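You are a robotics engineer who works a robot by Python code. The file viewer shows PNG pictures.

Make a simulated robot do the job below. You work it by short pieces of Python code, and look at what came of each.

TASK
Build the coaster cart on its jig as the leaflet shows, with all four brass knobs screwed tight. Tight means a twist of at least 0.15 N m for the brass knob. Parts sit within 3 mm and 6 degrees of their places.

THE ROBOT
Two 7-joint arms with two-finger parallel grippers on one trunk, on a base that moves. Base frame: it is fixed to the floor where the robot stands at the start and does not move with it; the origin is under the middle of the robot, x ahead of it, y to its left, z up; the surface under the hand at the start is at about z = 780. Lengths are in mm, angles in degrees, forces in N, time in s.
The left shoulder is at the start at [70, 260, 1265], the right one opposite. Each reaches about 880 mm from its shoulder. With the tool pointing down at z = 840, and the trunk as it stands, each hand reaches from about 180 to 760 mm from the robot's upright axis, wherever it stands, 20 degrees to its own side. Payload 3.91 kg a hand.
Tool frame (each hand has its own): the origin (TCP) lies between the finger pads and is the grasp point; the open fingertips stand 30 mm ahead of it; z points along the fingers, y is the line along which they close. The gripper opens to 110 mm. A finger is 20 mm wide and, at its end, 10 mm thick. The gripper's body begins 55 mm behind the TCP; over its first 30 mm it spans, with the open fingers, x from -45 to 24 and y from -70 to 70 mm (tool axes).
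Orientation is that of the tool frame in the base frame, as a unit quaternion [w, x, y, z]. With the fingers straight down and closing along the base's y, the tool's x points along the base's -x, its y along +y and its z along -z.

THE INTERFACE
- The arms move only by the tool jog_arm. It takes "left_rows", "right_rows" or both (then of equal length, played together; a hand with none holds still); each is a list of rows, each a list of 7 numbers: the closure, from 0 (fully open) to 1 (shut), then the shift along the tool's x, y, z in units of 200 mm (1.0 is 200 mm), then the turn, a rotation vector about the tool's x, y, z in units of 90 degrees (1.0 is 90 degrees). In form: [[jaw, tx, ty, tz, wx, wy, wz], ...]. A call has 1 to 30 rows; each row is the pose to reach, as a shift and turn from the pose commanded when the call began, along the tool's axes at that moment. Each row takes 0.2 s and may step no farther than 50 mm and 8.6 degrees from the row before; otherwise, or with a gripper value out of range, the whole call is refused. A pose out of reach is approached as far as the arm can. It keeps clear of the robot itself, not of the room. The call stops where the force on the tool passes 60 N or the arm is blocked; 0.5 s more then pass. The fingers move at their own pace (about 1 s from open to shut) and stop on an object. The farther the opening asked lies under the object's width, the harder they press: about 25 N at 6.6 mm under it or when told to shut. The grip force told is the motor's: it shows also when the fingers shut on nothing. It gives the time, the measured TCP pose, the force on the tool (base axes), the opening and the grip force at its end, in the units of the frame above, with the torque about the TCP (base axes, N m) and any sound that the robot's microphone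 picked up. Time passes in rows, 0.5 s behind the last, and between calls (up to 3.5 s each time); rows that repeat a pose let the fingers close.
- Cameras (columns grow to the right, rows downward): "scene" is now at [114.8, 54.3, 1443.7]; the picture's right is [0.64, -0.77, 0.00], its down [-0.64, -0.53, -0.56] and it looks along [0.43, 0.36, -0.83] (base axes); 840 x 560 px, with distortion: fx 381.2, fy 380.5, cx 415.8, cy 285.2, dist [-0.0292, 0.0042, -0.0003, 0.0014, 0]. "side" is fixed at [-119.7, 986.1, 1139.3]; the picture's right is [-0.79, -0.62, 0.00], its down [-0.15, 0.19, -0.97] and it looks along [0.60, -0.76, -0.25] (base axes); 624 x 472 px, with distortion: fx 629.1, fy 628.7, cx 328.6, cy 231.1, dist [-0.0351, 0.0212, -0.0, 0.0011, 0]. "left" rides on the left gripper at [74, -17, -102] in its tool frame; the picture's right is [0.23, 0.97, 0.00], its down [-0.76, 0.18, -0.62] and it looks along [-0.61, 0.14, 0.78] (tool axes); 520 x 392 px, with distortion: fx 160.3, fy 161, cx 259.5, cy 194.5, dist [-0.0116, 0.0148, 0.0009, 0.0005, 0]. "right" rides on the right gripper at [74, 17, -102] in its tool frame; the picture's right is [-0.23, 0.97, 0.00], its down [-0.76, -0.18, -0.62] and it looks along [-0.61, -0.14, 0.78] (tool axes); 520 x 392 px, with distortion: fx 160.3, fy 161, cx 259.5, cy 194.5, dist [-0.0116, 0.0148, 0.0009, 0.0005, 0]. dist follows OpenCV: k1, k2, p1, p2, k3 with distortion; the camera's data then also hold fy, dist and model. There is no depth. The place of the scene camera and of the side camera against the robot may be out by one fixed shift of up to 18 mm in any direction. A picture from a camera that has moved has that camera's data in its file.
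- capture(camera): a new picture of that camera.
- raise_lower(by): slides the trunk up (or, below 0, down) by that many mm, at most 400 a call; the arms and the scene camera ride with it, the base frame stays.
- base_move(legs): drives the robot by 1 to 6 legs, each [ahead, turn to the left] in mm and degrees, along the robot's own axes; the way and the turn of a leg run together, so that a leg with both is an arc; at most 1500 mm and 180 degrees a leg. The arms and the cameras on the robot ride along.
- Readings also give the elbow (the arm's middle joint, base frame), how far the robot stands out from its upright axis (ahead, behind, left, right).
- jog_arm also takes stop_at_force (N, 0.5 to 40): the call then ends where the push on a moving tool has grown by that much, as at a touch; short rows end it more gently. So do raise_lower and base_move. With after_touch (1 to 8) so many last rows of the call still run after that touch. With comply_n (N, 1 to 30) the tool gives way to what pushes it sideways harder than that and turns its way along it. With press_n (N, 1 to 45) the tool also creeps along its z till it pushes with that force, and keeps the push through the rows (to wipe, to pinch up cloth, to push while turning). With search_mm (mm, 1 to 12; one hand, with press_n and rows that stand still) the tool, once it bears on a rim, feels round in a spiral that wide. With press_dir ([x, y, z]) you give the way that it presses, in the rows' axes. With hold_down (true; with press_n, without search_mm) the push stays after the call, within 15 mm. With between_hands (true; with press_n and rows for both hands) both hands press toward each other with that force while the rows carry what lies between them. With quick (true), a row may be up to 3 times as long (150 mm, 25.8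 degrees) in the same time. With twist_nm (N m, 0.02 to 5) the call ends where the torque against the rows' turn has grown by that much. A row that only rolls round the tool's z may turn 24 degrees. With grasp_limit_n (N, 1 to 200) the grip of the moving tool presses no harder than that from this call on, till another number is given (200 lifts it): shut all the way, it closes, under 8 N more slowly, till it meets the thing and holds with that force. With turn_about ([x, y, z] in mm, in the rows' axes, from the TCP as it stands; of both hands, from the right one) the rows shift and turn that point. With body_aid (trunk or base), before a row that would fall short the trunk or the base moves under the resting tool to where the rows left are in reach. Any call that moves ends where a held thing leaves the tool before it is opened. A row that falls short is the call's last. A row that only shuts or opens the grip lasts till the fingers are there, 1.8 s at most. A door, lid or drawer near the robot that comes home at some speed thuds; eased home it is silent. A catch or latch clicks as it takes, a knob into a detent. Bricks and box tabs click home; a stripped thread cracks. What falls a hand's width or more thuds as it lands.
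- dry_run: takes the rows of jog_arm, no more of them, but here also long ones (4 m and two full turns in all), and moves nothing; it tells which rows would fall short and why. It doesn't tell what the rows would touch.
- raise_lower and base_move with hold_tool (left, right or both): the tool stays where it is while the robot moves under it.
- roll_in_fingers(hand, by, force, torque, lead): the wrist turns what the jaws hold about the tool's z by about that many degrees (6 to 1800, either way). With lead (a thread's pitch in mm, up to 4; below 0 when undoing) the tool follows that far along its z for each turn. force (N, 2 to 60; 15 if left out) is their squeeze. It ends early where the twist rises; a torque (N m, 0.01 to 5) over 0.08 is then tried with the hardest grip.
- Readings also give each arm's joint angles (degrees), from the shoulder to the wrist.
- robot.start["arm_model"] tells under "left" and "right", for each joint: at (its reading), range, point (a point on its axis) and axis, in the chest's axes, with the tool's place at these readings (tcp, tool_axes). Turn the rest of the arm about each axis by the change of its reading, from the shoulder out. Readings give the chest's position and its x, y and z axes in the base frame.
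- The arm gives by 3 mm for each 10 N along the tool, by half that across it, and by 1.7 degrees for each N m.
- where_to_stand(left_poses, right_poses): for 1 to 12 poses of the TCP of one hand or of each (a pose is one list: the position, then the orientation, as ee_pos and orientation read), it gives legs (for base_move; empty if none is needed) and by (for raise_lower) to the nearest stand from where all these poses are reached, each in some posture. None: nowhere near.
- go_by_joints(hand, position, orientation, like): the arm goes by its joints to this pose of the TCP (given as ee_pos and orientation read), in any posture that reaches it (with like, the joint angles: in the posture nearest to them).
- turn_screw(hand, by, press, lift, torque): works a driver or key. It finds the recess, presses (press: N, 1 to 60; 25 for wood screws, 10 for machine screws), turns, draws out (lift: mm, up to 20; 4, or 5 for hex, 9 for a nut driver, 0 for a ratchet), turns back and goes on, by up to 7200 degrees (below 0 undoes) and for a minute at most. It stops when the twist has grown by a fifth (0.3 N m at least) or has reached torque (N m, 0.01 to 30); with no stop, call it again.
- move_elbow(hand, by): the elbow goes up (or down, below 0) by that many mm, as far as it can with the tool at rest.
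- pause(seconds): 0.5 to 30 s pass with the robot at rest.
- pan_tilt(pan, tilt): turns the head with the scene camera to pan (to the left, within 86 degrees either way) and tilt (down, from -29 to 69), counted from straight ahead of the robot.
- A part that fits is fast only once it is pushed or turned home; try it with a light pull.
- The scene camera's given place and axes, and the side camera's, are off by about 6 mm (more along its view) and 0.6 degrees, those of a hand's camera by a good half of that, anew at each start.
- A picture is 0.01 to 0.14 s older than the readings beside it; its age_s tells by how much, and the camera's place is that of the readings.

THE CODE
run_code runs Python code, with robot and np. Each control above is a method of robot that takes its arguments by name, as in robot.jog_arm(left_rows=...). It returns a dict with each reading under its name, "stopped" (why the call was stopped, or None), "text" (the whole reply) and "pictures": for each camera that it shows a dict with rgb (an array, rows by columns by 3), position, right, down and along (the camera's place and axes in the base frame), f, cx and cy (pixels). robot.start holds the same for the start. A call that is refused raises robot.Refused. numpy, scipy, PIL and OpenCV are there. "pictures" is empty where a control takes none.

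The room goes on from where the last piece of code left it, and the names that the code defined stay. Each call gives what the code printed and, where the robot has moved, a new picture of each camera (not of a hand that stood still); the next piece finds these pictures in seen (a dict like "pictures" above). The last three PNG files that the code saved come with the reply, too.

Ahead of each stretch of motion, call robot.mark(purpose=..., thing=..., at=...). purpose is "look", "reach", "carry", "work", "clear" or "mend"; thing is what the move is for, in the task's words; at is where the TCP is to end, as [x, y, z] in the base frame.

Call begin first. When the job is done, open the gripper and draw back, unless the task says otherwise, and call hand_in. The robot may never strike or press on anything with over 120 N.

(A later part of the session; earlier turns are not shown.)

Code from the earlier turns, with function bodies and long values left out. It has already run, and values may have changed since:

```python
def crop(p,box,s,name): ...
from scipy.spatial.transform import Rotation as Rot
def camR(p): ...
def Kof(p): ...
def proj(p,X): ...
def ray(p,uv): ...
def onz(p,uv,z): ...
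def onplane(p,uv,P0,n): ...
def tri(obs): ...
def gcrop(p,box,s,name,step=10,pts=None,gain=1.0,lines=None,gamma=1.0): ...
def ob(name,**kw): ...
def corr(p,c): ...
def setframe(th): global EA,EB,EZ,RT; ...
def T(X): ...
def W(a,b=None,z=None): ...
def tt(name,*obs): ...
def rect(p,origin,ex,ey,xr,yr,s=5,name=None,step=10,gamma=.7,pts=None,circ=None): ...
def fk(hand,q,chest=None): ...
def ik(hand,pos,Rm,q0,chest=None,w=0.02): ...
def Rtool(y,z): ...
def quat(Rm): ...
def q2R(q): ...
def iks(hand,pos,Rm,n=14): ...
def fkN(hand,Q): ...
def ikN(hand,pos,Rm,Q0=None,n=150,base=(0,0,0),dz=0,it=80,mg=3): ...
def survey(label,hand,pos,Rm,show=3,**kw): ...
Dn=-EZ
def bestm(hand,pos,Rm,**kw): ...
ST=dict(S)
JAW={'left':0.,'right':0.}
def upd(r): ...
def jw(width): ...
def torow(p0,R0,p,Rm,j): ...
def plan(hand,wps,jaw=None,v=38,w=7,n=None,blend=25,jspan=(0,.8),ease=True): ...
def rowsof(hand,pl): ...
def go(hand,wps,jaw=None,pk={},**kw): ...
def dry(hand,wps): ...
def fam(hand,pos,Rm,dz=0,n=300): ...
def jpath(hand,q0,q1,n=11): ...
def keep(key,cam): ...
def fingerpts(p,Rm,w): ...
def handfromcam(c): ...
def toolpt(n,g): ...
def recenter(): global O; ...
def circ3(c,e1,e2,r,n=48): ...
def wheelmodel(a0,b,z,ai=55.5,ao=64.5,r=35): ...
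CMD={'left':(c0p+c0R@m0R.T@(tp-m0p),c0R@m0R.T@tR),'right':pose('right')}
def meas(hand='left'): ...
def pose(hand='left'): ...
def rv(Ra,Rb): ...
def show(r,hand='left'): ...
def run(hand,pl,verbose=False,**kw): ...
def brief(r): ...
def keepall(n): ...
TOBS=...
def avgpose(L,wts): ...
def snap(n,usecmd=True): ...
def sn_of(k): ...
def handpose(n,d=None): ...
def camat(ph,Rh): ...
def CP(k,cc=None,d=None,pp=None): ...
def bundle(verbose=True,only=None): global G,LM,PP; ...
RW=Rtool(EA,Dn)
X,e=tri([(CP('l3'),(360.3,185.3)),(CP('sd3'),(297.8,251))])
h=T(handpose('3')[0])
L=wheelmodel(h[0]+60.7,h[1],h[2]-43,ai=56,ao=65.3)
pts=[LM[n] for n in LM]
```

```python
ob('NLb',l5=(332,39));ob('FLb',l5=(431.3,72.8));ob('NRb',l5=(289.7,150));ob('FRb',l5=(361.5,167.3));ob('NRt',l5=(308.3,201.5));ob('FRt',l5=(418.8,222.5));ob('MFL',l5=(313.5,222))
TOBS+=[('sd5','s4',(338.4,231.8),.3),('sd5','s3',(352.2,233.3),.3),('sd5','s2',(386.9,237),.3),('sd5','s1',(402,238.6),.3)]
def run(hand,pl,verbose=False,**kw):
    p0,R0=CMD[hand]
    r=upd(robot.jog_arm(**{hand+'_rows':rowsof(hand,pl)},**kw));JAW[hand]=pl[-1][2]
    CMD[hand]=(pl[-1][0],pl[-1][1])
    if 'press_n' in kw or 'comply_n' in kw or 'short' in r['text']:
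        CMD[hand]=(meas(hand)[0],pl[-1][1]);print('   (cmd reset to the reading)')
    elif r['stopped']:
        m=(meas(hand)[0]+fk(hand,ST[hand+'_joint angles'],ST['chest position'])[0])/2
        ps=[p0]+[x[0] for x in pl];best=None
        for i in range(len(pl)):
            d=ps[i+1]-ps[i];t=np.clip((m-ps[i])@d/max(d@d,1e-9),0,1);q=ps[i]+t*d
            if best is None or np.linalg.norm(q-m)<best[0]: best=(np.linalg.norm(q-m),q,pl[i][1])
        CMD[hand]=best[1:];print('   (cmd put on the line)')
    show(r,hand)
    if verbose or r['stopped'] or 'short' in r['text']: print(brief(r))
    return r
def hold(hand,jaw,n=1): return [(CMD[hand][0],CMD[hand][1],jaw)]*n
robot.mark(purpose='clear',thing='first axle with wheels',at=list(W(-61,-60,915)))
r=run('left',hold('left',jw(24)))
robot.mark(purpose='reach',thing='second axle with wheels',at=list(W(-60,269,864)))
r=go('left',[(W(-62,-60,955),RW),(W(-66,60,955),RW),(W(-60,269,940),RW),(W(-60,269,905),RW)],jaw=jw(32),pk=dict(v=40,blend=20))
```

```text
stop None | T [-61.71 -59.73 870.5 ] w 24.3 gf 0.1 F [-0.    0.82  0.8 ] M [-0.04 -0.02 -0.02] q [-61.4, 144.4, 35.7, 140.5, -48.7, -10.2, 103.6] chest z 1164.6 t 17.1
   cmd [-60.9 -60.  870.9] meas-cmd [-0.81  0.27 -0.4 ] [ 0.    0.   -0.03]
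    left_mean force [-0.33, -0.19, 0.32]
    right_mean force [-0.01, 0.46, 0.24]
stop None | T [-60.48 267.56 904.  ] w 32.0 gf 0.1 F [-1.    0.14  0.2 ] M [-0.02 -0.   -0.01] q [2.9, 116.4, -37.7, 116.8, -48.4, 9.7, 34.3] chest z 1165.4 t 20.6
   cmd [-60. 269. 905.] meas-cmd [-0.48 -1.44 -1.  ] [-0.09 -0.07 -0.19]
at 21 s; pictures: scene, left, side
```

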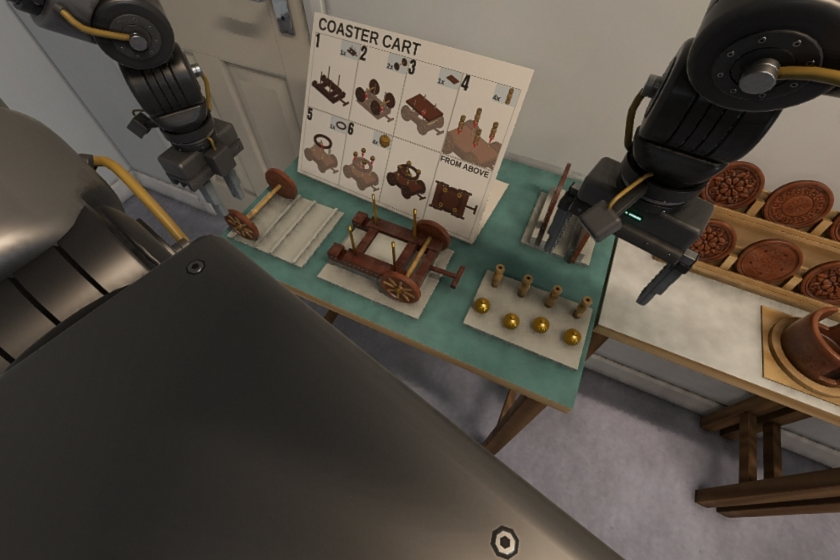

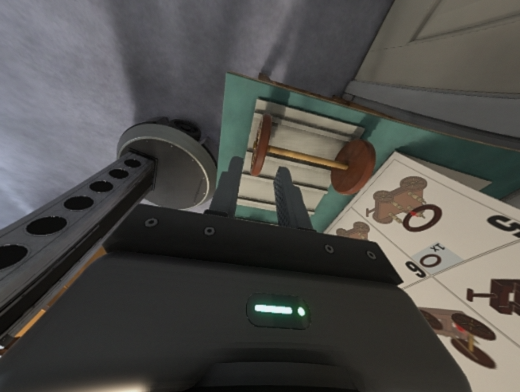

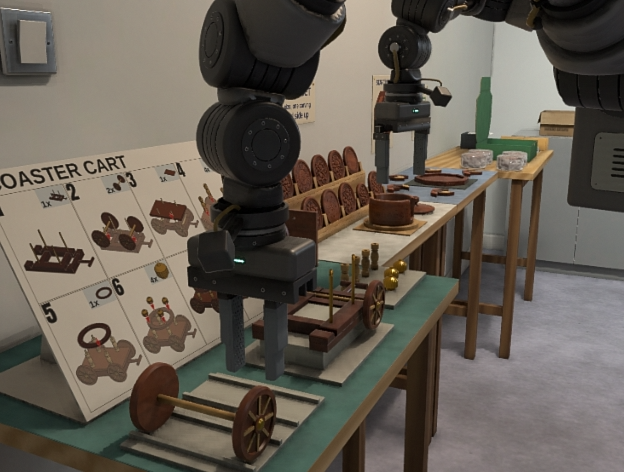

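```python
snap(6)
L=wheelmodel(0.8,269,821.2,ai=56,ao=65.3)
gcrop(CP('l6'),(215,65,395,215),7,'a.png',lines=L,pts=[LM[n] for n in LM],gamma=.7)
gcrop(CP('sd6'),(180,240,340,400),7,'b.png',gamma=.6)
gcrop(CP('sc6'),(310,185,480,325),7,'c.png',pts=[LM[n] for n in LM],gamma=.7)
```

```text
ee,cam,fk - cmd: [[-0.5, -1.4, -1.0], [-0.3, -1.6, 1.1], [-1.1, -0.8, 0.3]] [[-0.09, -0.07, -0.19], [-0.23, -0.01, -0.08], [-0.09, -0.09, -0.19]]
at 21 s; pictures: a.png, b.png, c.png
```

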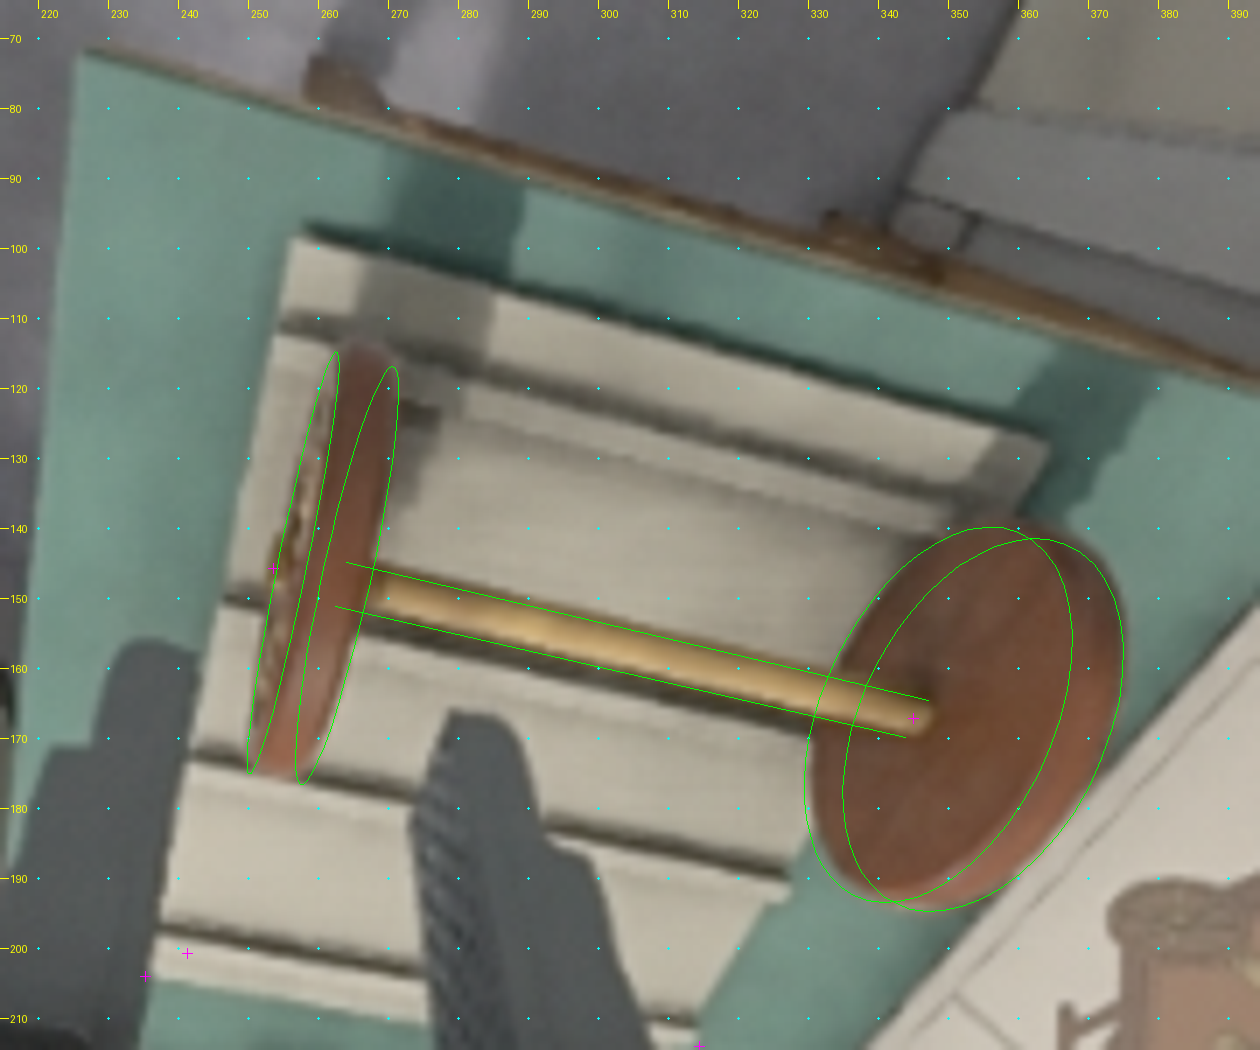

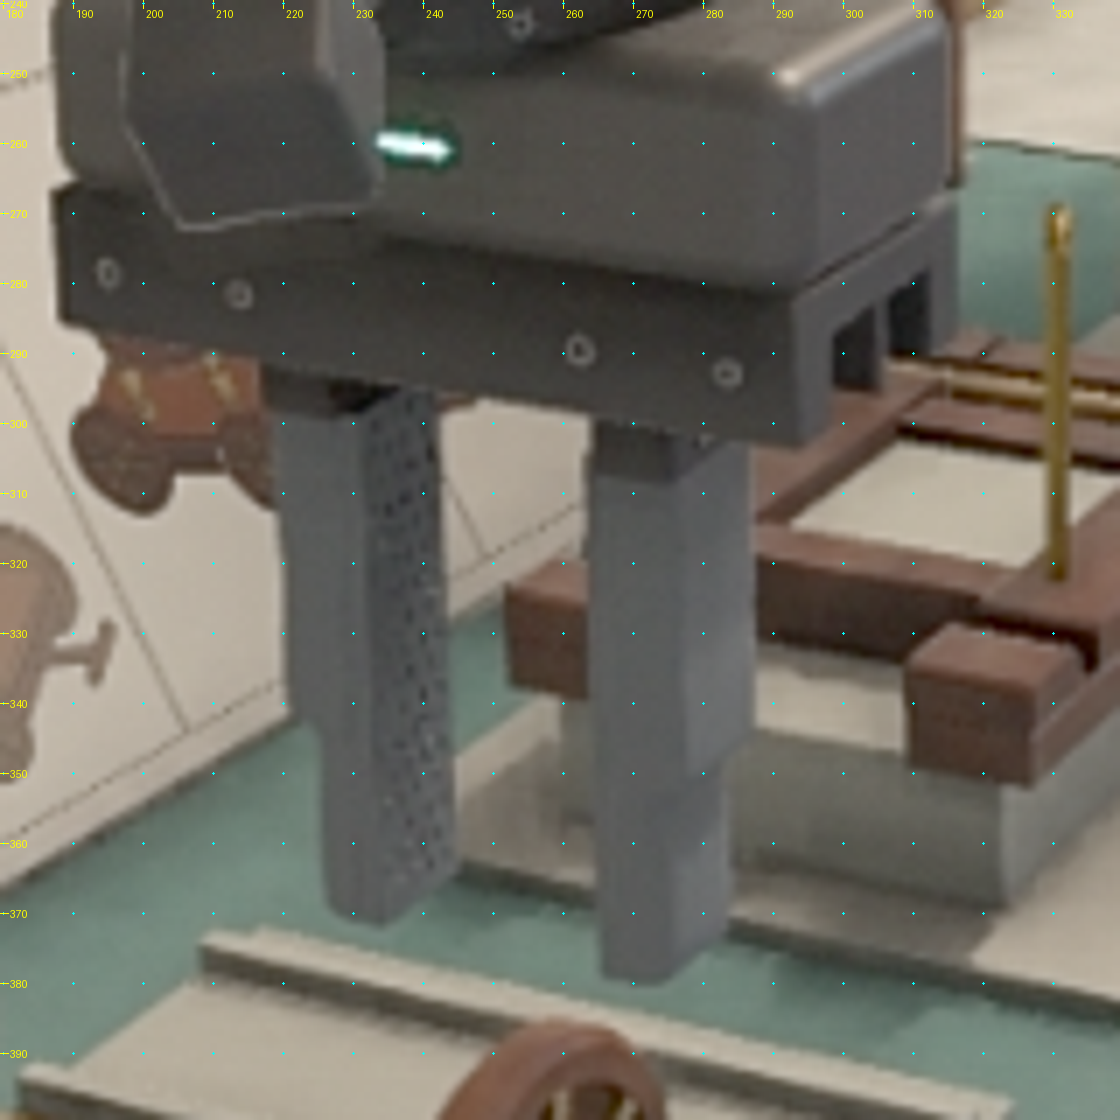

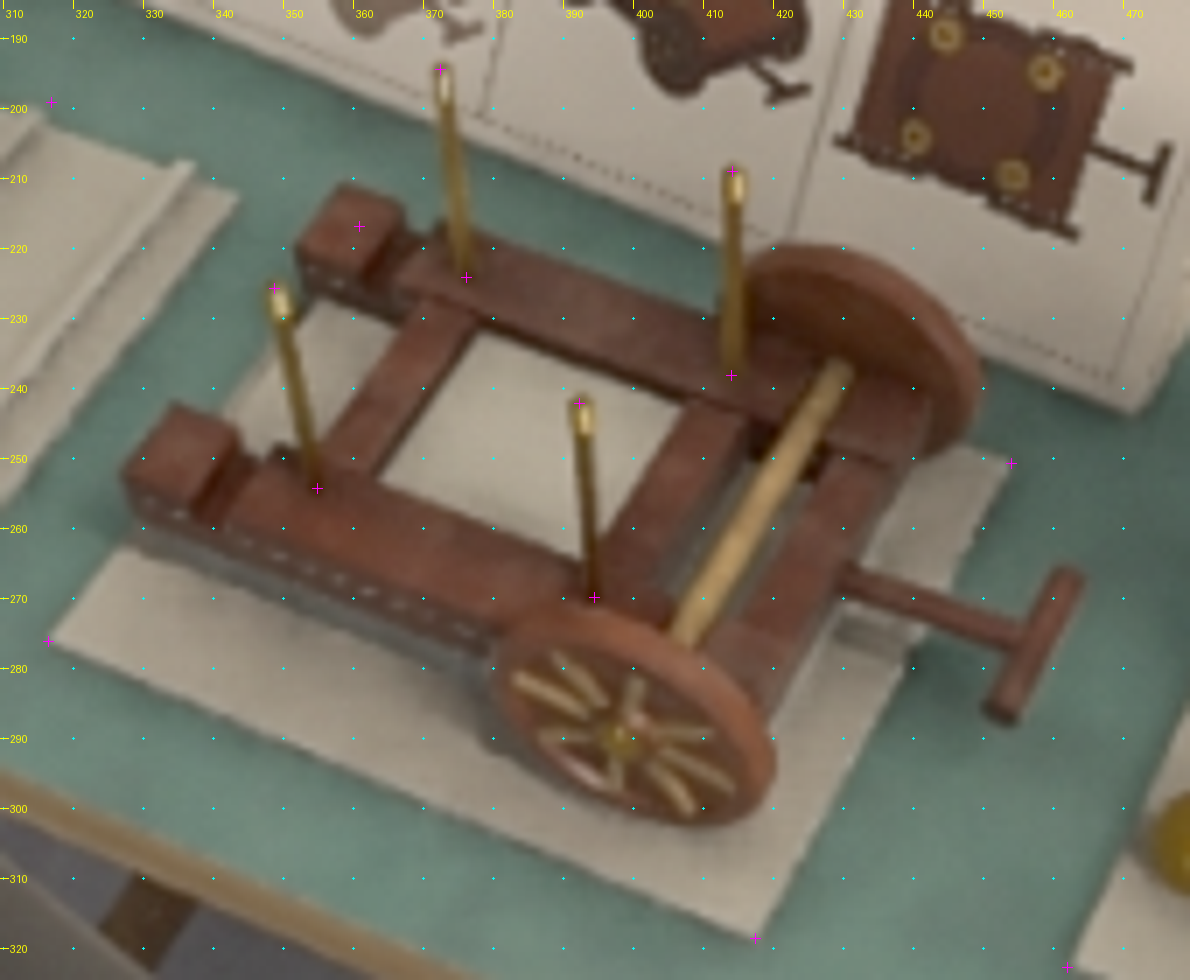

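```python
TOBS+=[('sd6','s4',(195,278.4),.3),('sd6','s3',(213.7,281.5),.3),('sd6','s2',(262.4,289.5),.3),('sd6','s1',(283.5,292.7),.3)]
ob('a2F',l6=(345.3,167));ob('a2N',l6=(253.3,145.5))
ob('JNL',sc6=(316.5,275.8));ob('JNR',sc6=(417.5,318.5));ob('JFR',sc6=(454,250.5));ob('NLt',sc6=(349,226));ob('FLt',sc6=(372.8,194.6));ob('FRt',sc6=(414.4,209));ob('NRt',sc6=(392.6,242))
CMD['left']=(CMD['left'][0]+RT.T@np.array([-.3,-.9,0.1]),Rot.from_rotvec(np.radians(RT.T@np.array([-.03,0,-.07]))).as_matrix()@CMD['left'][1])
pl=plan('left',[(W(-60,269.3,864.5),RW)],v=20)
r=run('left',pl+[(pl[-1][0],pl[-1][1],1.0)])
robot.mark(purpose='carry',thing='second axle with wheels',at=list(W(-61,59.3,871)))
r=go('left',[(W(-60,269,930),RW),(W(-60.9,59.3,930),RW),(W(-60.9,59.3,912),RW)],pk=dict(v=36,blend=20))
```

```text
stop None | T [-59.68 271.28 862.1 ] w 8.9 gf 25.1 F [-0.66  0.68  0.  ] M [ 0.    0.01 -0.02] q [-0.9, 111.3, -37.6, 114.3, -47.0, 5.4, 33.0] chest z 1165.8 t 22.7
   cmd [-60.  269.3 864.5] meas-cmd [ 0.32  1.98 -2.4 ] [-0.07  0.09  0.06]
stop None | T [-59.99  61.75 911.5 ] w 8.9 gf 25.1 F [ 0.1  -0.44  0.1 ] M [0.02 0.01 0.01] q [-35.6, 128.7, 9.1, 140.5, -45.9, -2.3, 78.9] chest z 1165.1 t 25.5
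   cmd [-60.9  59.3 912. ] meas-cmd [ 0.91  2.45 -0.5 ] [-0.16  0.02  0.06]
at 25 s; pictures: scene, left, side
```

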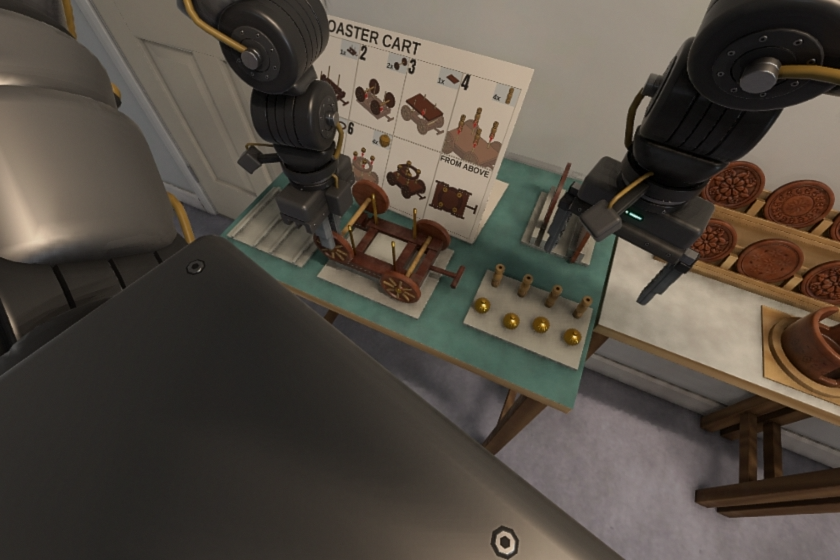

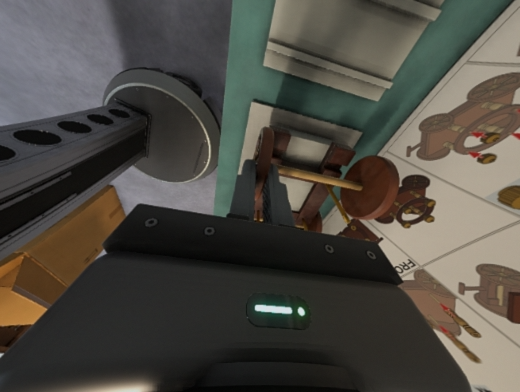

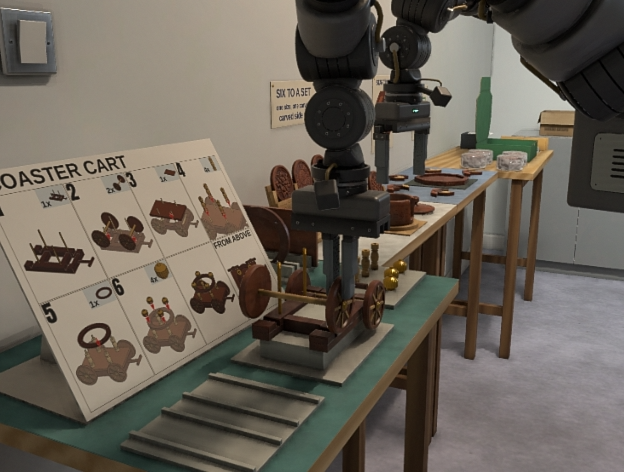

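```python
snap(7)
h=T(handpose('7')[0]);print(h)
L=wheelmodel(h[0]+60.7,h[1]+.5,h[2]-43,ai=56,ao=65.3)
notch=[np.array([W(a,s*54,834.6) for a in(-54,54)]) for s in(1,)]+[np.array([W(a,s*64,834.6) for a in(-54,54)]) for s in(1,)]
gcrop(CP('l7'),(235,85,415,235),7,'a.png',lines=L,pts=[LM[n] for n in LM],gamma=.65)
gcrop(CP('sd7'),(230,185,400,355),7,'b.png',lines=L,step=10,gamma=.6)
```

```text
ee,cam,fk - cmd: [[0.9, 2.4, -0.5], [1.6, 0.7, 0.0], [-0.0, 0.2, 1.1]] [[-0.16, 0.02, 0.06], [-0.24, 0.03, 0.18], [-0.1, 0.12, 0.02]]
[-60.3   60.07 912.07]
at 25 s; pictures: a.png, b.png
```

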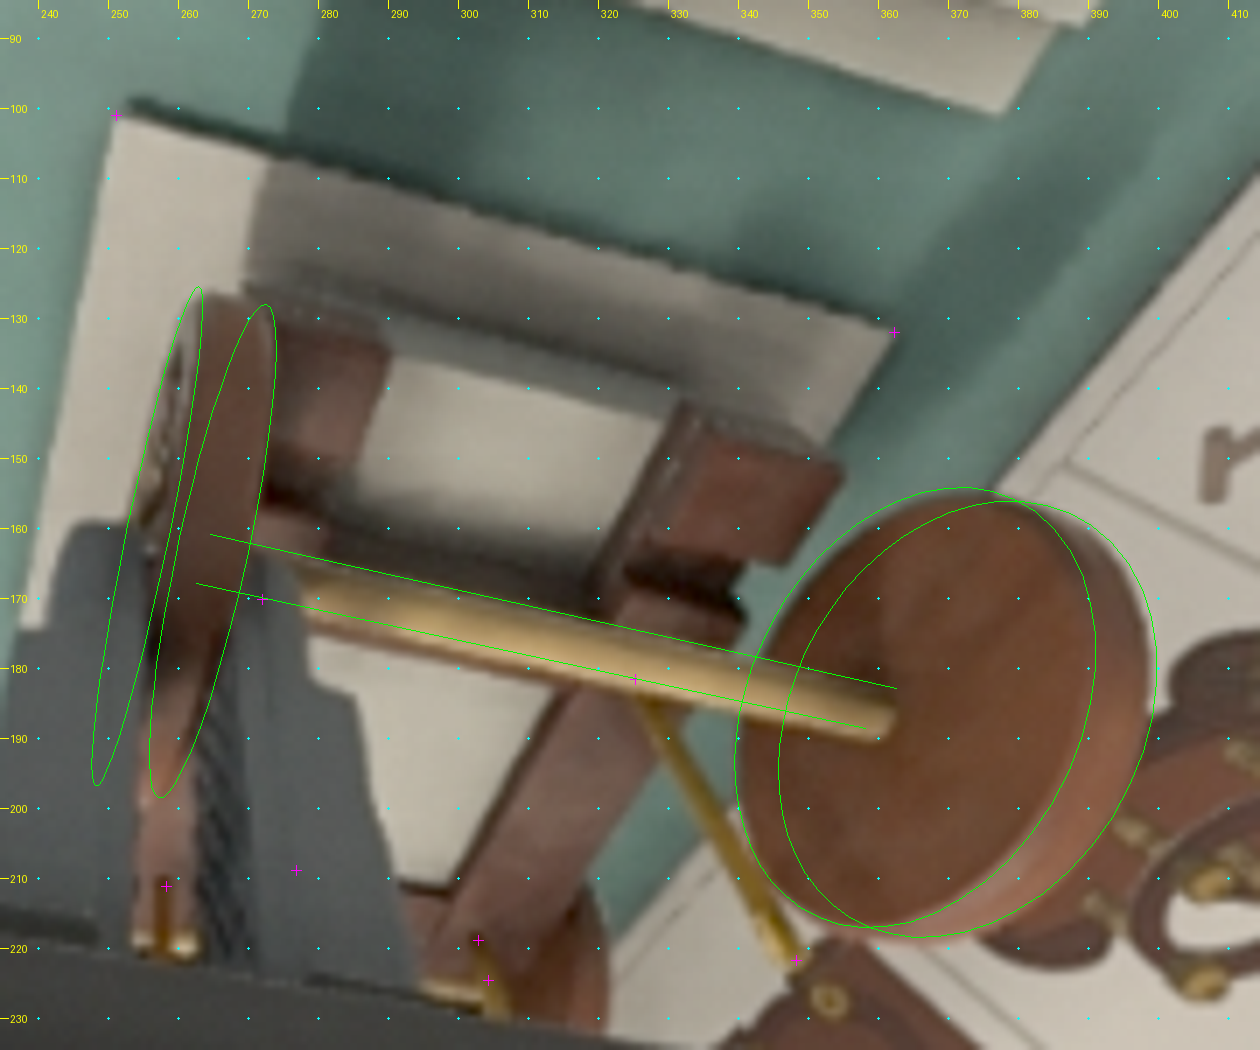

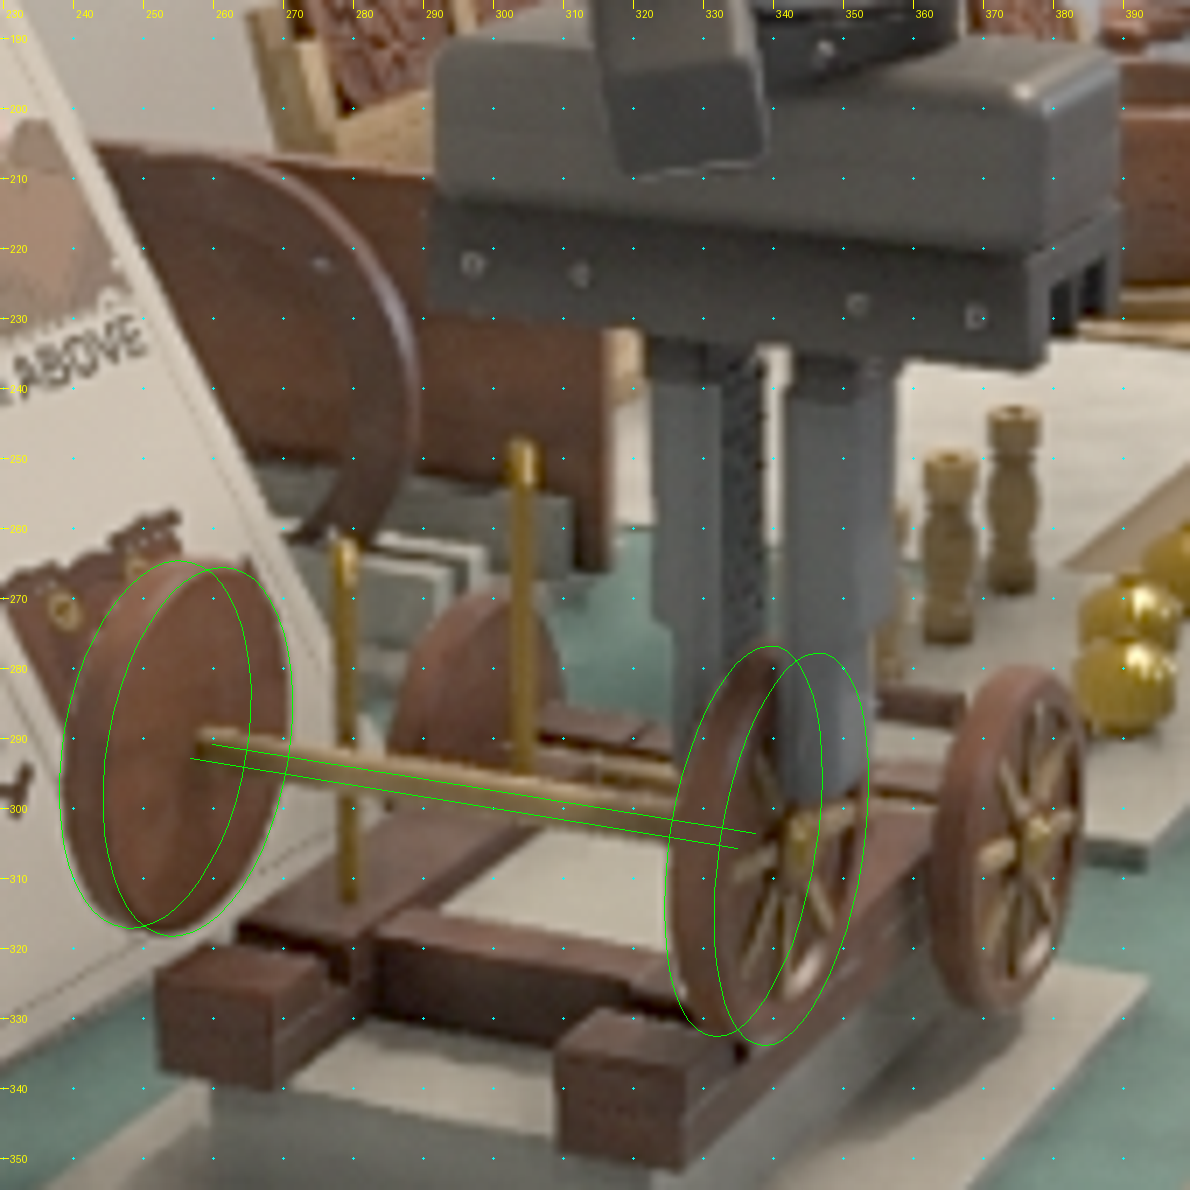

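```python
ob('JNL',l7=(251,101));ob('JFL',l7=(362.3,132));ob('FLt',l7=(347.5,221.3))
TOBS+=[('sd7','s4',(297.1,222.2),.3),('sd7','s3',(312.5,223.7),.3),('sd7','s2',(352,228),.3),('sd7','s1',(368.8,229.7),.3)]
r=go('left',[(W(-61.3,59.3,886),RW)],pk=dict(v=14))
r=go('left',[(W(-61.3,59.3,866),RW)],pk=dict(n=5,ease=False),stop_at_force=4)
```

```text
stop None | T [-60.35  61.94 885.  ] w 8.9 gf 24.9 F [-0.22 -0.05 -2.2 ] M [ 0.02 -0.    0.02] q [-41.8, 128.1, 9.9, 139.0, -44.1, -6.6, 77.8] chest z 1165.1 t 26.5
   cmd [-61.3  59.3 886. ] meas-cmd [ 0.95  2.64 -1.  ] [0.02 0.16 0.06]
   (cmd put on the line)
stop stopped in row 5 (left hand): the force on the tool changed by as much as was asked; the commanded pose now lies on the row's line, as far along as the tool got | T [-60.32  60.8  870.5 ] w 8.9 gf 25.1 F [0.56 0.17 1.7 ] M [ 0.01 -0.01  0.03] q [-45.3, 127.9, 10.5, 138.0, -43.0, -8.9, 77.1] chest z 1165.1 t 28.2
   cmd [-61.3   59.3  871.03] meas-cmd [ 0.98  1.5  -0.53] [-0.07  0.09  0.06]
left joints allow a turn about the tool's z of: [250.0, -90.0]
stopped in row 5 (left hand): the force on the tool changed by as much as was asked; the commanded pose now lies on the row's line, as far along as the tool got
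at 28 s; pictures: scene, left, side
```

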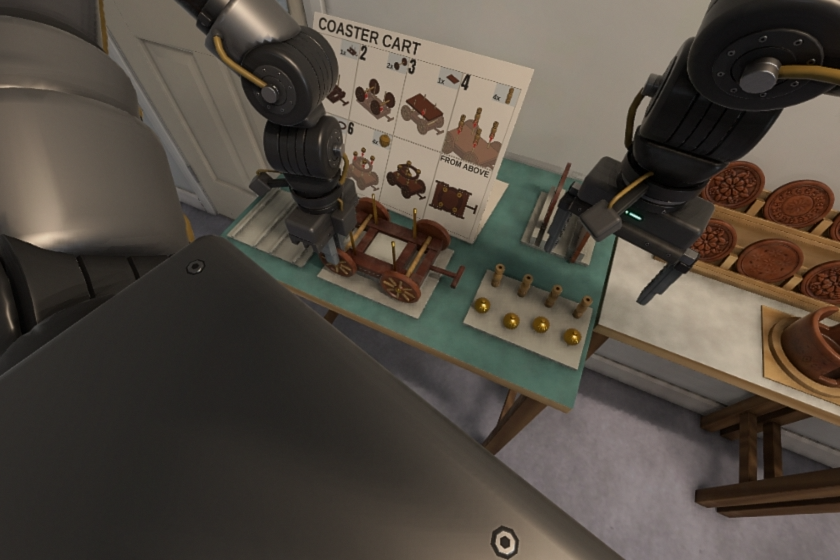

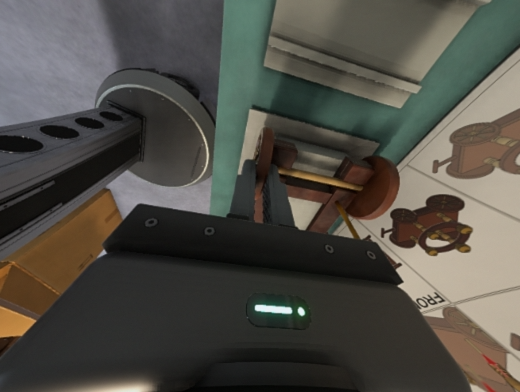

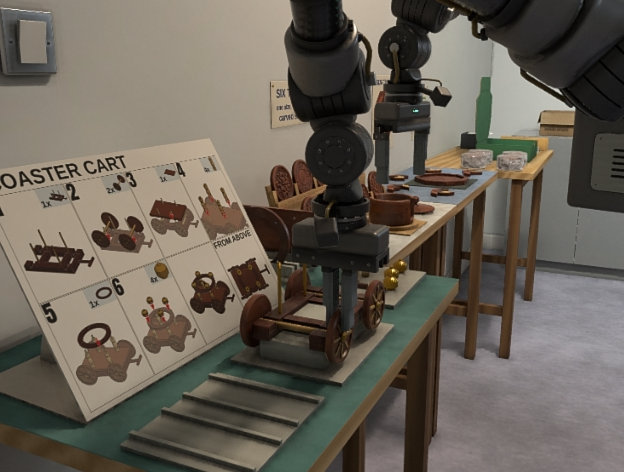

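```python
snap(8)
bundle(only=['NLt','NRt','FLt','FRt','NLb','p1','p4','k1','k4'])
recenter()
sc,sd,l0,r0=CP('sc0'),CP('sd0'),CP('l0'),CP('r0')
A=tt('deck top near',(sc,(572,261)),(r0,(291.7,189)),(l0,(47,194.5)),(sd,(316.3,211.3)))
tt('deck bottom near',(sc,(554.7,291.5)),(r0,(286.2,167.5)),(l0,(89,171)))
tt('deck hole',(l0,(71.2,205.3)),(sd,(293.7,217.7)))
tt('ring hole',(l0,(97.5,207)),(sd,(275.3,222)))
rect(sd,W(0,A[1]+3,0),-EA,-EZ,(-330,-130),(-925,-775),6,'a.png',gamma=.55)
rect(l0,W(0,A[1]+3,0),-EA,-EZ,(-330,-130),(-925,-775),6,'b.png',gamma=.55)
gcrop(CP('sc6'),(510,140,620,285),8,'c.png',gamma=.7)
```

```text
ee,cam,fk - cmd: [[1.0, 1.5, -0.5], [2.0, 1.9, 1.8], [1.3, 0.6, 0.5]] [[-0.07, 0.09, 0.06], [-0.18, -0.02, 0.11], [-0.1, -0.01, 0.13]]
scene [-12.47  -3.45  -2.2    0.81  -0.58  -0.49]
side [ -8.92 -11.72 -10.86   0.13  -0.07   0.04]
left [-0.48 -0.61 -2.89  0.05 -0.62  0.39]
right [ 0.84 -3.95 -1.74 -0.27  0.04  0.16]
G [ 22.78  45.86  25.21 -63.73   9.42  30.06  55.68] cost 65.659362014762
l1 tool res [[-0.1, -0.1], [0.0, -0.1], [0.1, -0.1], [-0.2, 0.0], [0.4, 0.2], [0.3, 0.3], [-0.1, -0.7], [0.3, -0.3]]
sd0 tool res [[-0.1, 0.0], [-0.3, -0.1], [0.1, -0.3], [-0.0, -0.3], [0.2, 0.2], [-0.0, 0.1]]
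sd1 tool res [[0.2, 0.0], [0.1, 0.0], [-0.0, 0.0], [0.1, 0.1], [0.6, -0.4], [-0.1, -0.3], [-0.5, -0.2]]
sd3 tool res [[0.1, -0.2], [0.1, -0.3], [-0.1, 0.3], [0.1, 0.1]]
sd5 tool res [[-0.1, -0.2], [-0.1, -0.1], [0.1, 0.1], [-0.3, 0.2]]
sd6 tool res [[-0.2, -0.1], [0.0, -0.1], [-0.0, -0.1], [-0.1, 0.2]]
sd7 tool res [[0.0, -0.1], [0.2, 0.0], [0.1, -0.0], [0.0, 0.1]]
{'0': [-0.49, 0.14, -0.47, 0.01, -0.05, -0.04], '1': [0.49, 0.24, 0.19, -0.05, 0.03, 0.04], '3': [-0.09, -0.35, -0.13, 0.03, 0.09, 0.07], '5': [-0.26, -0.3, 0.22, 0.03, 0.0, 0.02], '6': [-0.15, -0.26, -0.12, 0.04, -0.03, 0.02], '7': [0.43, 0.32, 0.07, -0.03, 0.04, -0.01]}
NLb [-37.58  37.76 834.36] sd [0.4 0.4 0.8] {'sc0': 0.7, 'l0': 0.2, 'sd0': 0.0, 'l1': 0.0, 'l3': 0.6, 'l5': 0.1}
NLt [-37.68  37.82 905.98] sd [0.4 0.4 0.8] {'sc0': 0.4, 'l0': 0.1, 'sd0': 0.4, 'l3': 0.3, 'sc6': 0.2}
NRt [-37.75 -37.66 905.97] sd [0.4 0.5 0.8] {'sc0': 0.2, 'l0': 0.3, 'sd0': 0.1, 'l3': 0.6, 'l5': 0.3, 'sc6': 0.1}
FLt [ 37.79  37.77 905.95] sd [0.4 0.5 0.8] {'sc0': 0.3, 'sd0': 0.4, 'l3': 0.4, 'sc6': 0.1, 'l7': 0.3}
FRt [ 37.72 -37.6  906.01] sd [0.5 0.5 0.8] {'sc0': 0.6, 'l0': 0.8, 'sd0': 0.8, 'r0': 0.3, 'l3': 0.3, 'l5': 0.2, 'sc6': 0.2}
p1 [  40.01 -193.32  836.99] sd [0.8 0.8 1. ] {'sc0': 0.1, 'r0': 0.1, 'l0': 0.1, 'sd0': 0.3}
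p4 [  39.62 -336.92  836.92] sd [1.  1.1 1. ] {'sc0': 0.1, 'r0': 0.2, 'l0': 0.1, 'sd0': 0.1}
k1 [ -17.99 -188.11  798.64] sd [0.7 0.8 1. ] {'sc0': 0.0, 'r0': 0.1, 'l0': 0.1, 'sd0': 0.1}
k4 [ -11.22 -337.43  798.63] sd [1.  1.2 1. ] {'sc0': 0.1, 'r0': 0.2, 'sd0': 0.3}
O [397.08 365.26   0.  ]
deck top near [ 144.44 -304.82  894.23] [array([ 0.1, -0.6]), array([0., 0.]), array([-0.5, -0.2]), array([0.1, 0.5])]
deck bottom near [ 146.54 -305.56  786.1 ] [array([-0.2, -0.3]), array([-0.2,  0. ]), array([ 0. , -0.1])]
deck hole [ 191.95 -302.65  878.73] [array([-0.2, -0.1]), array([-0.2, -0. ])]
ring hole [ 193.49 -234.61  884.99] [array([0.1, 0.1]), array([0.1, 0. ])]
at 28 s; pictures: a.png, b.png, c.png
```

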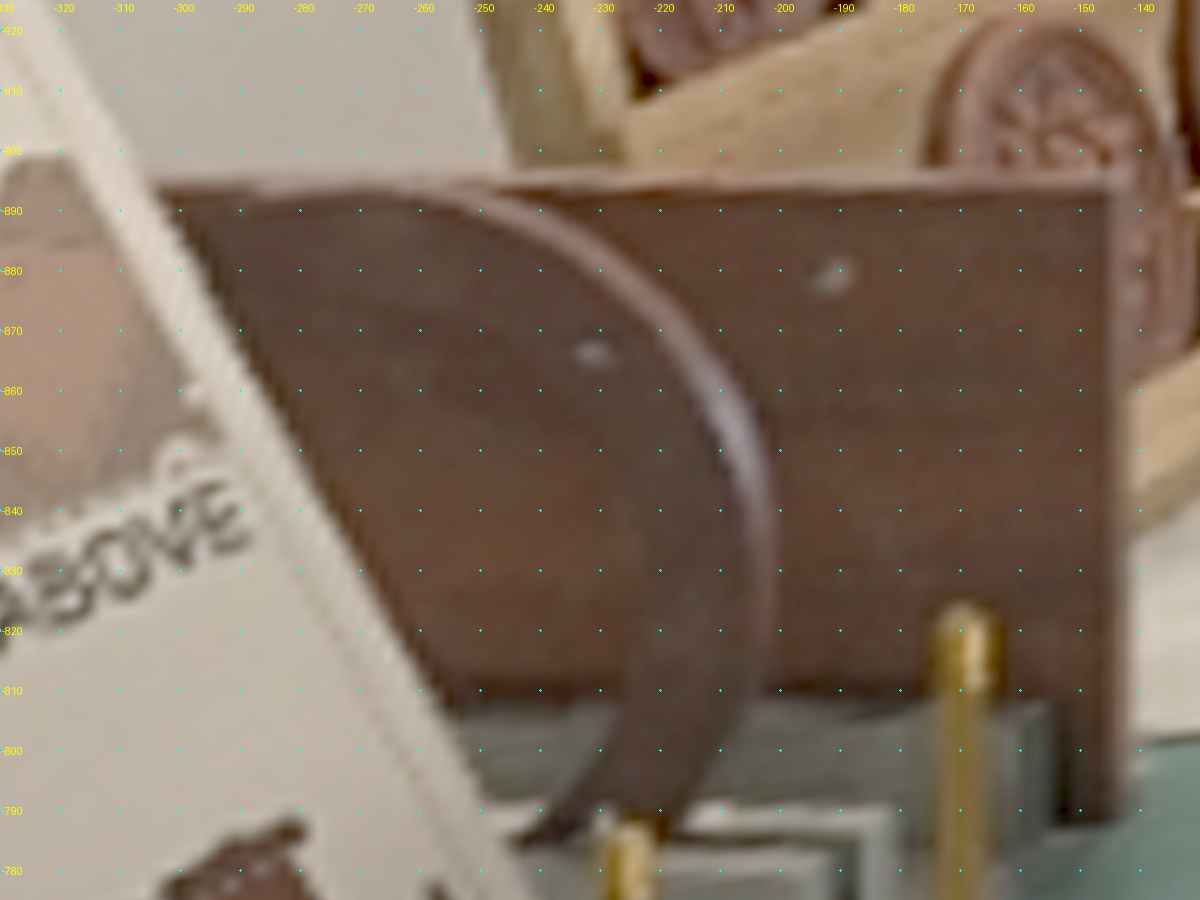

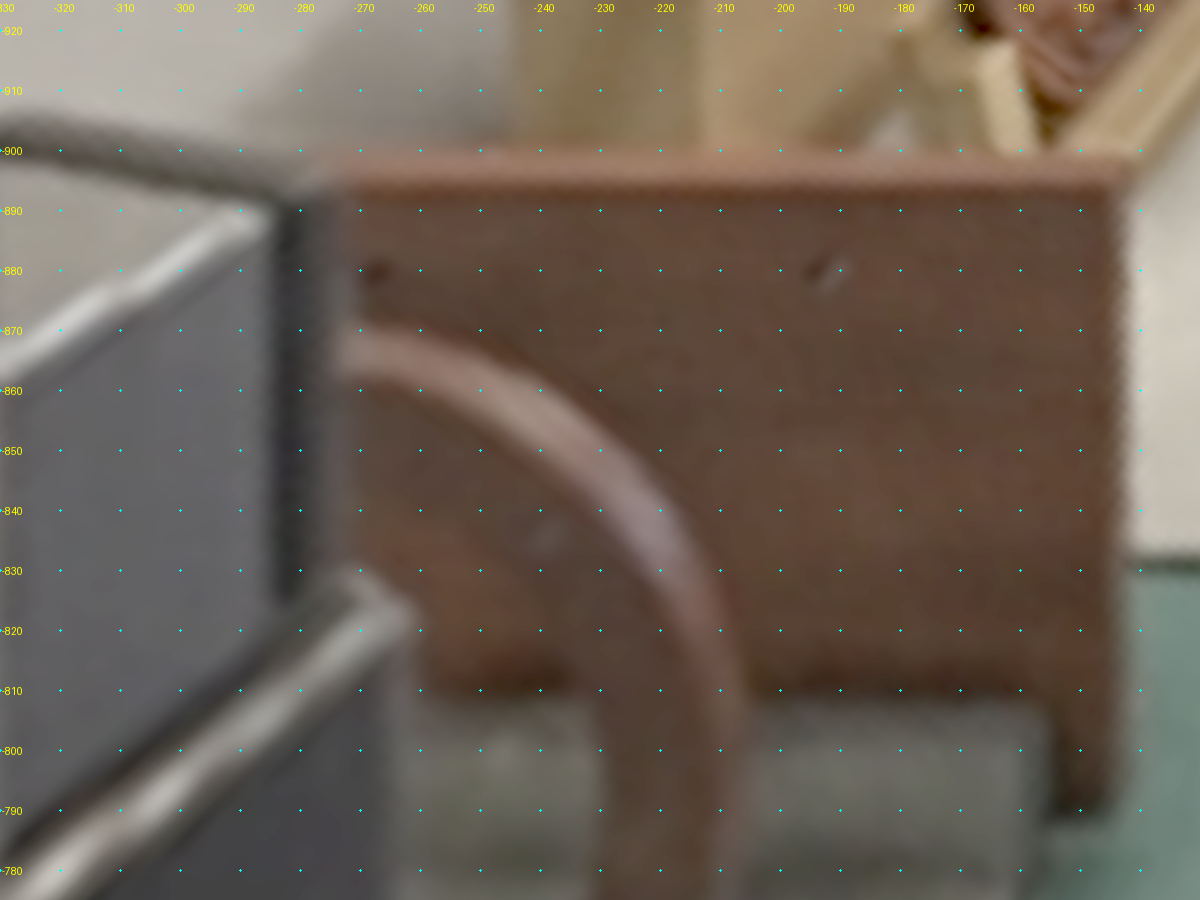

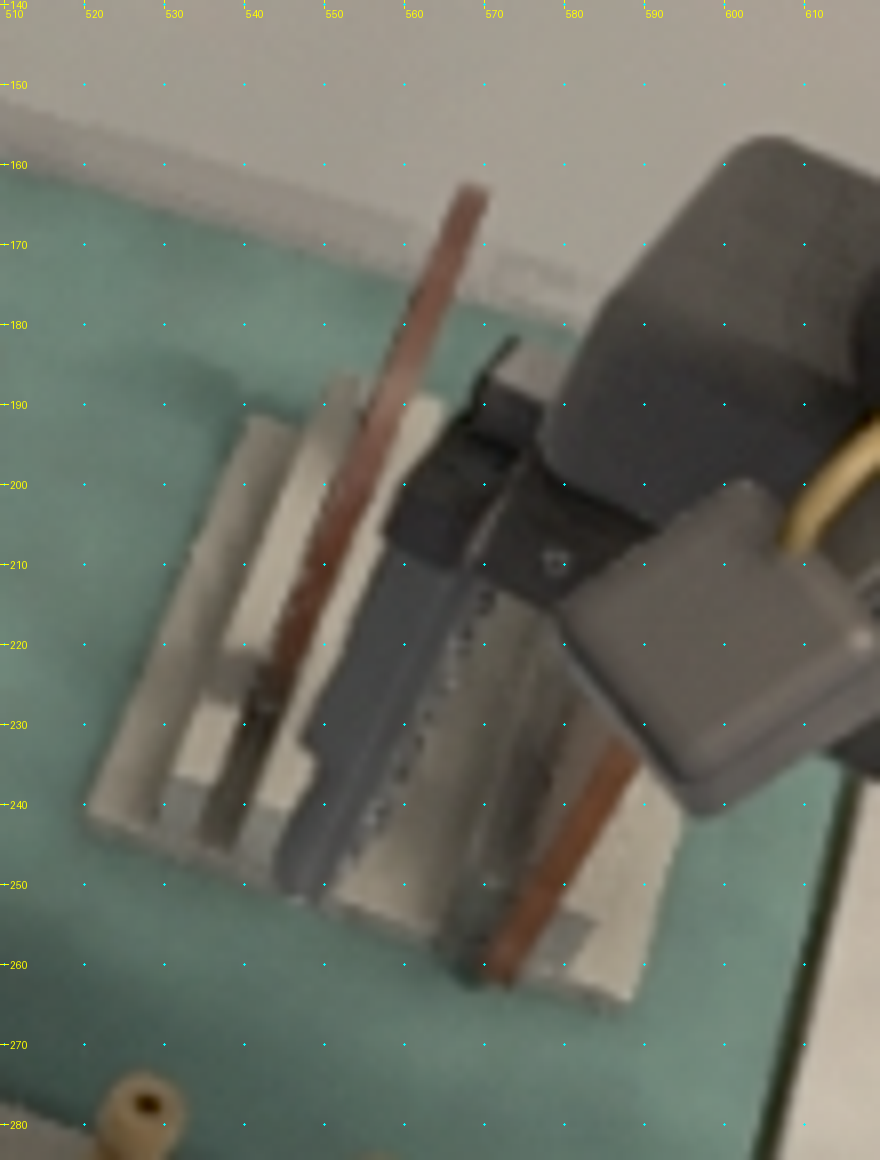

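```python
RK=Rtool(EB,Dn)
for dz in[0,40]:
    print('dz',dz,'above');fam('left',W(230,-305,950),RK,dz=dz,n=200)
    print('dz',dz,'grip');fam('left',W(230,-305,889),RK,dz=dz,n=200)
```

```text
dz 0 above
[  56.  -10.   -7.   50.    0. -107.   26.] [ 395.  189. 1081.]
[  56.  -10.  -10.   50.    9. -107.   19.] [ 395.  188. 1082.]
[  56.  -10.   -3.   50.  -13. -107.   36.] [ 396.  190. 1083.]
[  56.  -10.  -11.   50.   12. -107.   16.] [ 395.  187. 1083.]
[  56.  -10.   -2.   50.  -14. -107.   37.] [ 396.  190. 1083.]
[  56.  -10.  -11.   49.   14. -107.   15.] [ 395.  187. 1084.]
[  57.  -10.  -15.   48.   24. -106.    7.] [ 398.  184. 1089.]
[  59.  -10.    4.   44.  -35. -106.   54.] [ 404.  195. 1097.]
[  59.  -11.  -18.   44.   37. -106.   -4.] [ 402.  178. 1099.]
[  64.  -14.  -16.   31.   57. -100.  -22.] [ 411.  157. 1133.]
[  65.   -8.    6.   31.  -57. -100.   75.] [ 423.  211. 1135.]
[ 65. -15. -15.  28.  59. -98. -25.] [ 413.  153. 1142.]
[ 66.  -8.   5.  29. -58. -99.  77.] [ 425.  213. 1139.]
[ 66. -15. -14.  27.  60. -98. -26.] [ 413.  152. 1144.]
[ 69.  -6.   1.  23. -62. -94.  82.] [ 432.  219. 1158.]
[ 73.  -5.  -7.  14. -65. -84.  86.] [ 440.  222. 1188.]
[ 77. -19.   9.   7.  65. -76. -34.] [ 428.  143. 1212.]
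[ 77.  -5. -14.   7. -65. -76.  86.] [ 444.  217. 1212.]
[ 77. -19.  10.   6.  65. -75. -34.] [ 429.  144. 1217.]
[ 89. -12. 144.  19.  64.  49. -96.] [ 444.  199. 1233.]
[  89.  -12. -144.   20.  -64.   49.  149.] [ 436.  161. 1236.]
[  92.  -14.  144.   27.   60.   47. -102.] [ 442.  185. 1250.]
dz 0 grip
[ 54. -10.  -8.  42.   2. -97.  25.] [ 389.  189. 1072.]
[ 54. -11.  -9.  42.  10. -97.  18.] [ 389.  185. 1073.]
[ 55. -11. -10.  40.  20. -96.   9.] [ 390.  179. 1078.]
[ 57.  -8.  -3.  37. -29. -95.  51.] [ 400.  204. 1086.]
[ 59. -14. -10.  31.  40. -92.  -9.] [ 399.  162. 1103.]
[ 61.  -7.  -4.  29. -43. -90.  65.] [ 414.  214. 1111.]
[ 62. -16.  -5.  24.  47. -86. -17.] [ 406.  152. 1125.]
[ 63.  -6.  -6.  24. -47. -87.  69.] [ 420.  217. 1124.]
[ 66. -17.   1.  16.  51. -80. -21.] [ 414.  148. 1148.]
[ 67.  -5. -10.  17. -51. -81.  73.] [ 428.  218. 1145.]
[ 69. -18.   5.  12.  52. -76. -22.] [ 418.  148. 1162.]
[ 72.  -6. -16.   8. -52. -73.  75.] [ 436.  212. 1175.]
[ 72. -17.  10.   6.  51. -71. -22.] [ 424.  152. 1180.]
[ 72.  -6. -17.   6. -51. -71.  74.] [ 437.  211. 1180.]
dz 40 above
[  54.  -10.   -7.   46.    1. -101.   25.] [ 390.  190. 1113.]
[  55.  -11.  -10.   45.   11. -100.   17.] [ 390.  186. 1115.]
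[  55.  -10.   -5.   45.  -10. -100.   35.] [ 392.  193. 1115.]
[  55.  -11.  -10.   45.   13. -100.   15.] [ 391.  185. 1116.]
[  55.   -9.   -2.   44.  -19. -100.   42.] [ 395.  197. 1119.]
[  55.  -11.  -12.   43.   22. -100.    8.] [ 392.  181. 1120.]
[  56.   -9.   -1.   42.  -25. -100.   46.] [ 397.  199. 1122.]
[ 56. -12. -13.  41.  29. -99.   2.] [ 394.  176. 1126.]
[ 57.  -9.  -0.  40. -31. -99.  52.] [ 401.  202. 1128.]
[ 59. -14. -13.  34.  43. -96. -11.] [ 401.  163. 1146.]
[ 60.  -8.   0.  34. -43. -96.  63.] [ 411.  210. 1145.]
[ 61. -15. -11.  31.  47. -94. -15.] [ 403.  158. 1154.]
[ 64.  -6.  -3.  26. -52. -91.  72.] [ 422.  217. 1169.]
[ 65. -17.  -4.  21.  55. -87. -24.] [ 412.  147. 1184.]
[ 68.  -5.  -7.  19. -56. -84.  77.] [ 430.  220. 1192.]
[ 69. -18.   2.  14.  57. -80. -27.] [ 418.  145. 1206.]
[ 74. -18.  11.   5.  57. -71. -27.] [ 427.  149. 1235.]
dz 40 grip
[ 55. -10.  -7.  34.   2. -89.  24.] [ 391.  188. 1115.]
[ 55. -11.  -8.  33.  12. -88.  16.] [ 391.  181. 1118.]
[ 56.  -8.  -6.  32. -16. -88.  41.] [ 397.  201. 1121.]
[ 56. -13.  -7.  30.  21. -87.   7.] [ 393.  173. 1126.]
[ 57.  -8.  -6.  30. -20. -87.  44.] [ 400.  203. 1125.]
[ 57. -13.  -6.  28.  26. -85.   3.] [ 396.  169. 1132.]
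[ 58.  -7.  -7.  27. -26. -85.  50.] [ 405.  207. 1134.]
[ 60. -15.  -3.  22.  33. -81.  -5.] [ 402.  161. 1150.]
[ 61.  -7.  -9.  22. -33. -81.  57.] [ 413.  211. 1150.]
[ 62. -16.  -0.  17.  36. -78.  -8.] [ 407.  158. 1163.]
[ 63.  -6. -11.  18. -36. -79.  59.] [ 418.  212. 1161.]
[ 63. -16.   0.  16.  37. -77.  -8.] [ 409.  158. 1167.]
[ 63.  -6. -11.  18. -36. -79.  59.] [ 418.  212. 1162.]
[ 63. -16.   1.  15.  37. -76.  -9.] [ 410.  157. 1171.]
[ 65.  -6. -13.  13. -37. -75.  61.] [ 424.  210. 1176.]
[ 66. -16.   4.   9.  37. -73. -10.] [ 416.  158. 1186.]
[ 66.  -7. -14.  11. -37. -74.  62.] [ 426.  209. 1183.]
[ 67. -16.   5.   8.  37. -72.  -9.] [ 418.  159. 1191.]
[ 67.  -7. -14.   9. -37. -72.  62.] [ 427.  207. 1188.]
[ 68. -16.   6.   6.  37. -71.  -9.] [ 420.  160. 1196.]
[ 68.  -7. -15.   7. -37. -71.  61.] [ 429.  206. 1193.]
at 28 s; pictures: none, as the robot has not moved
```

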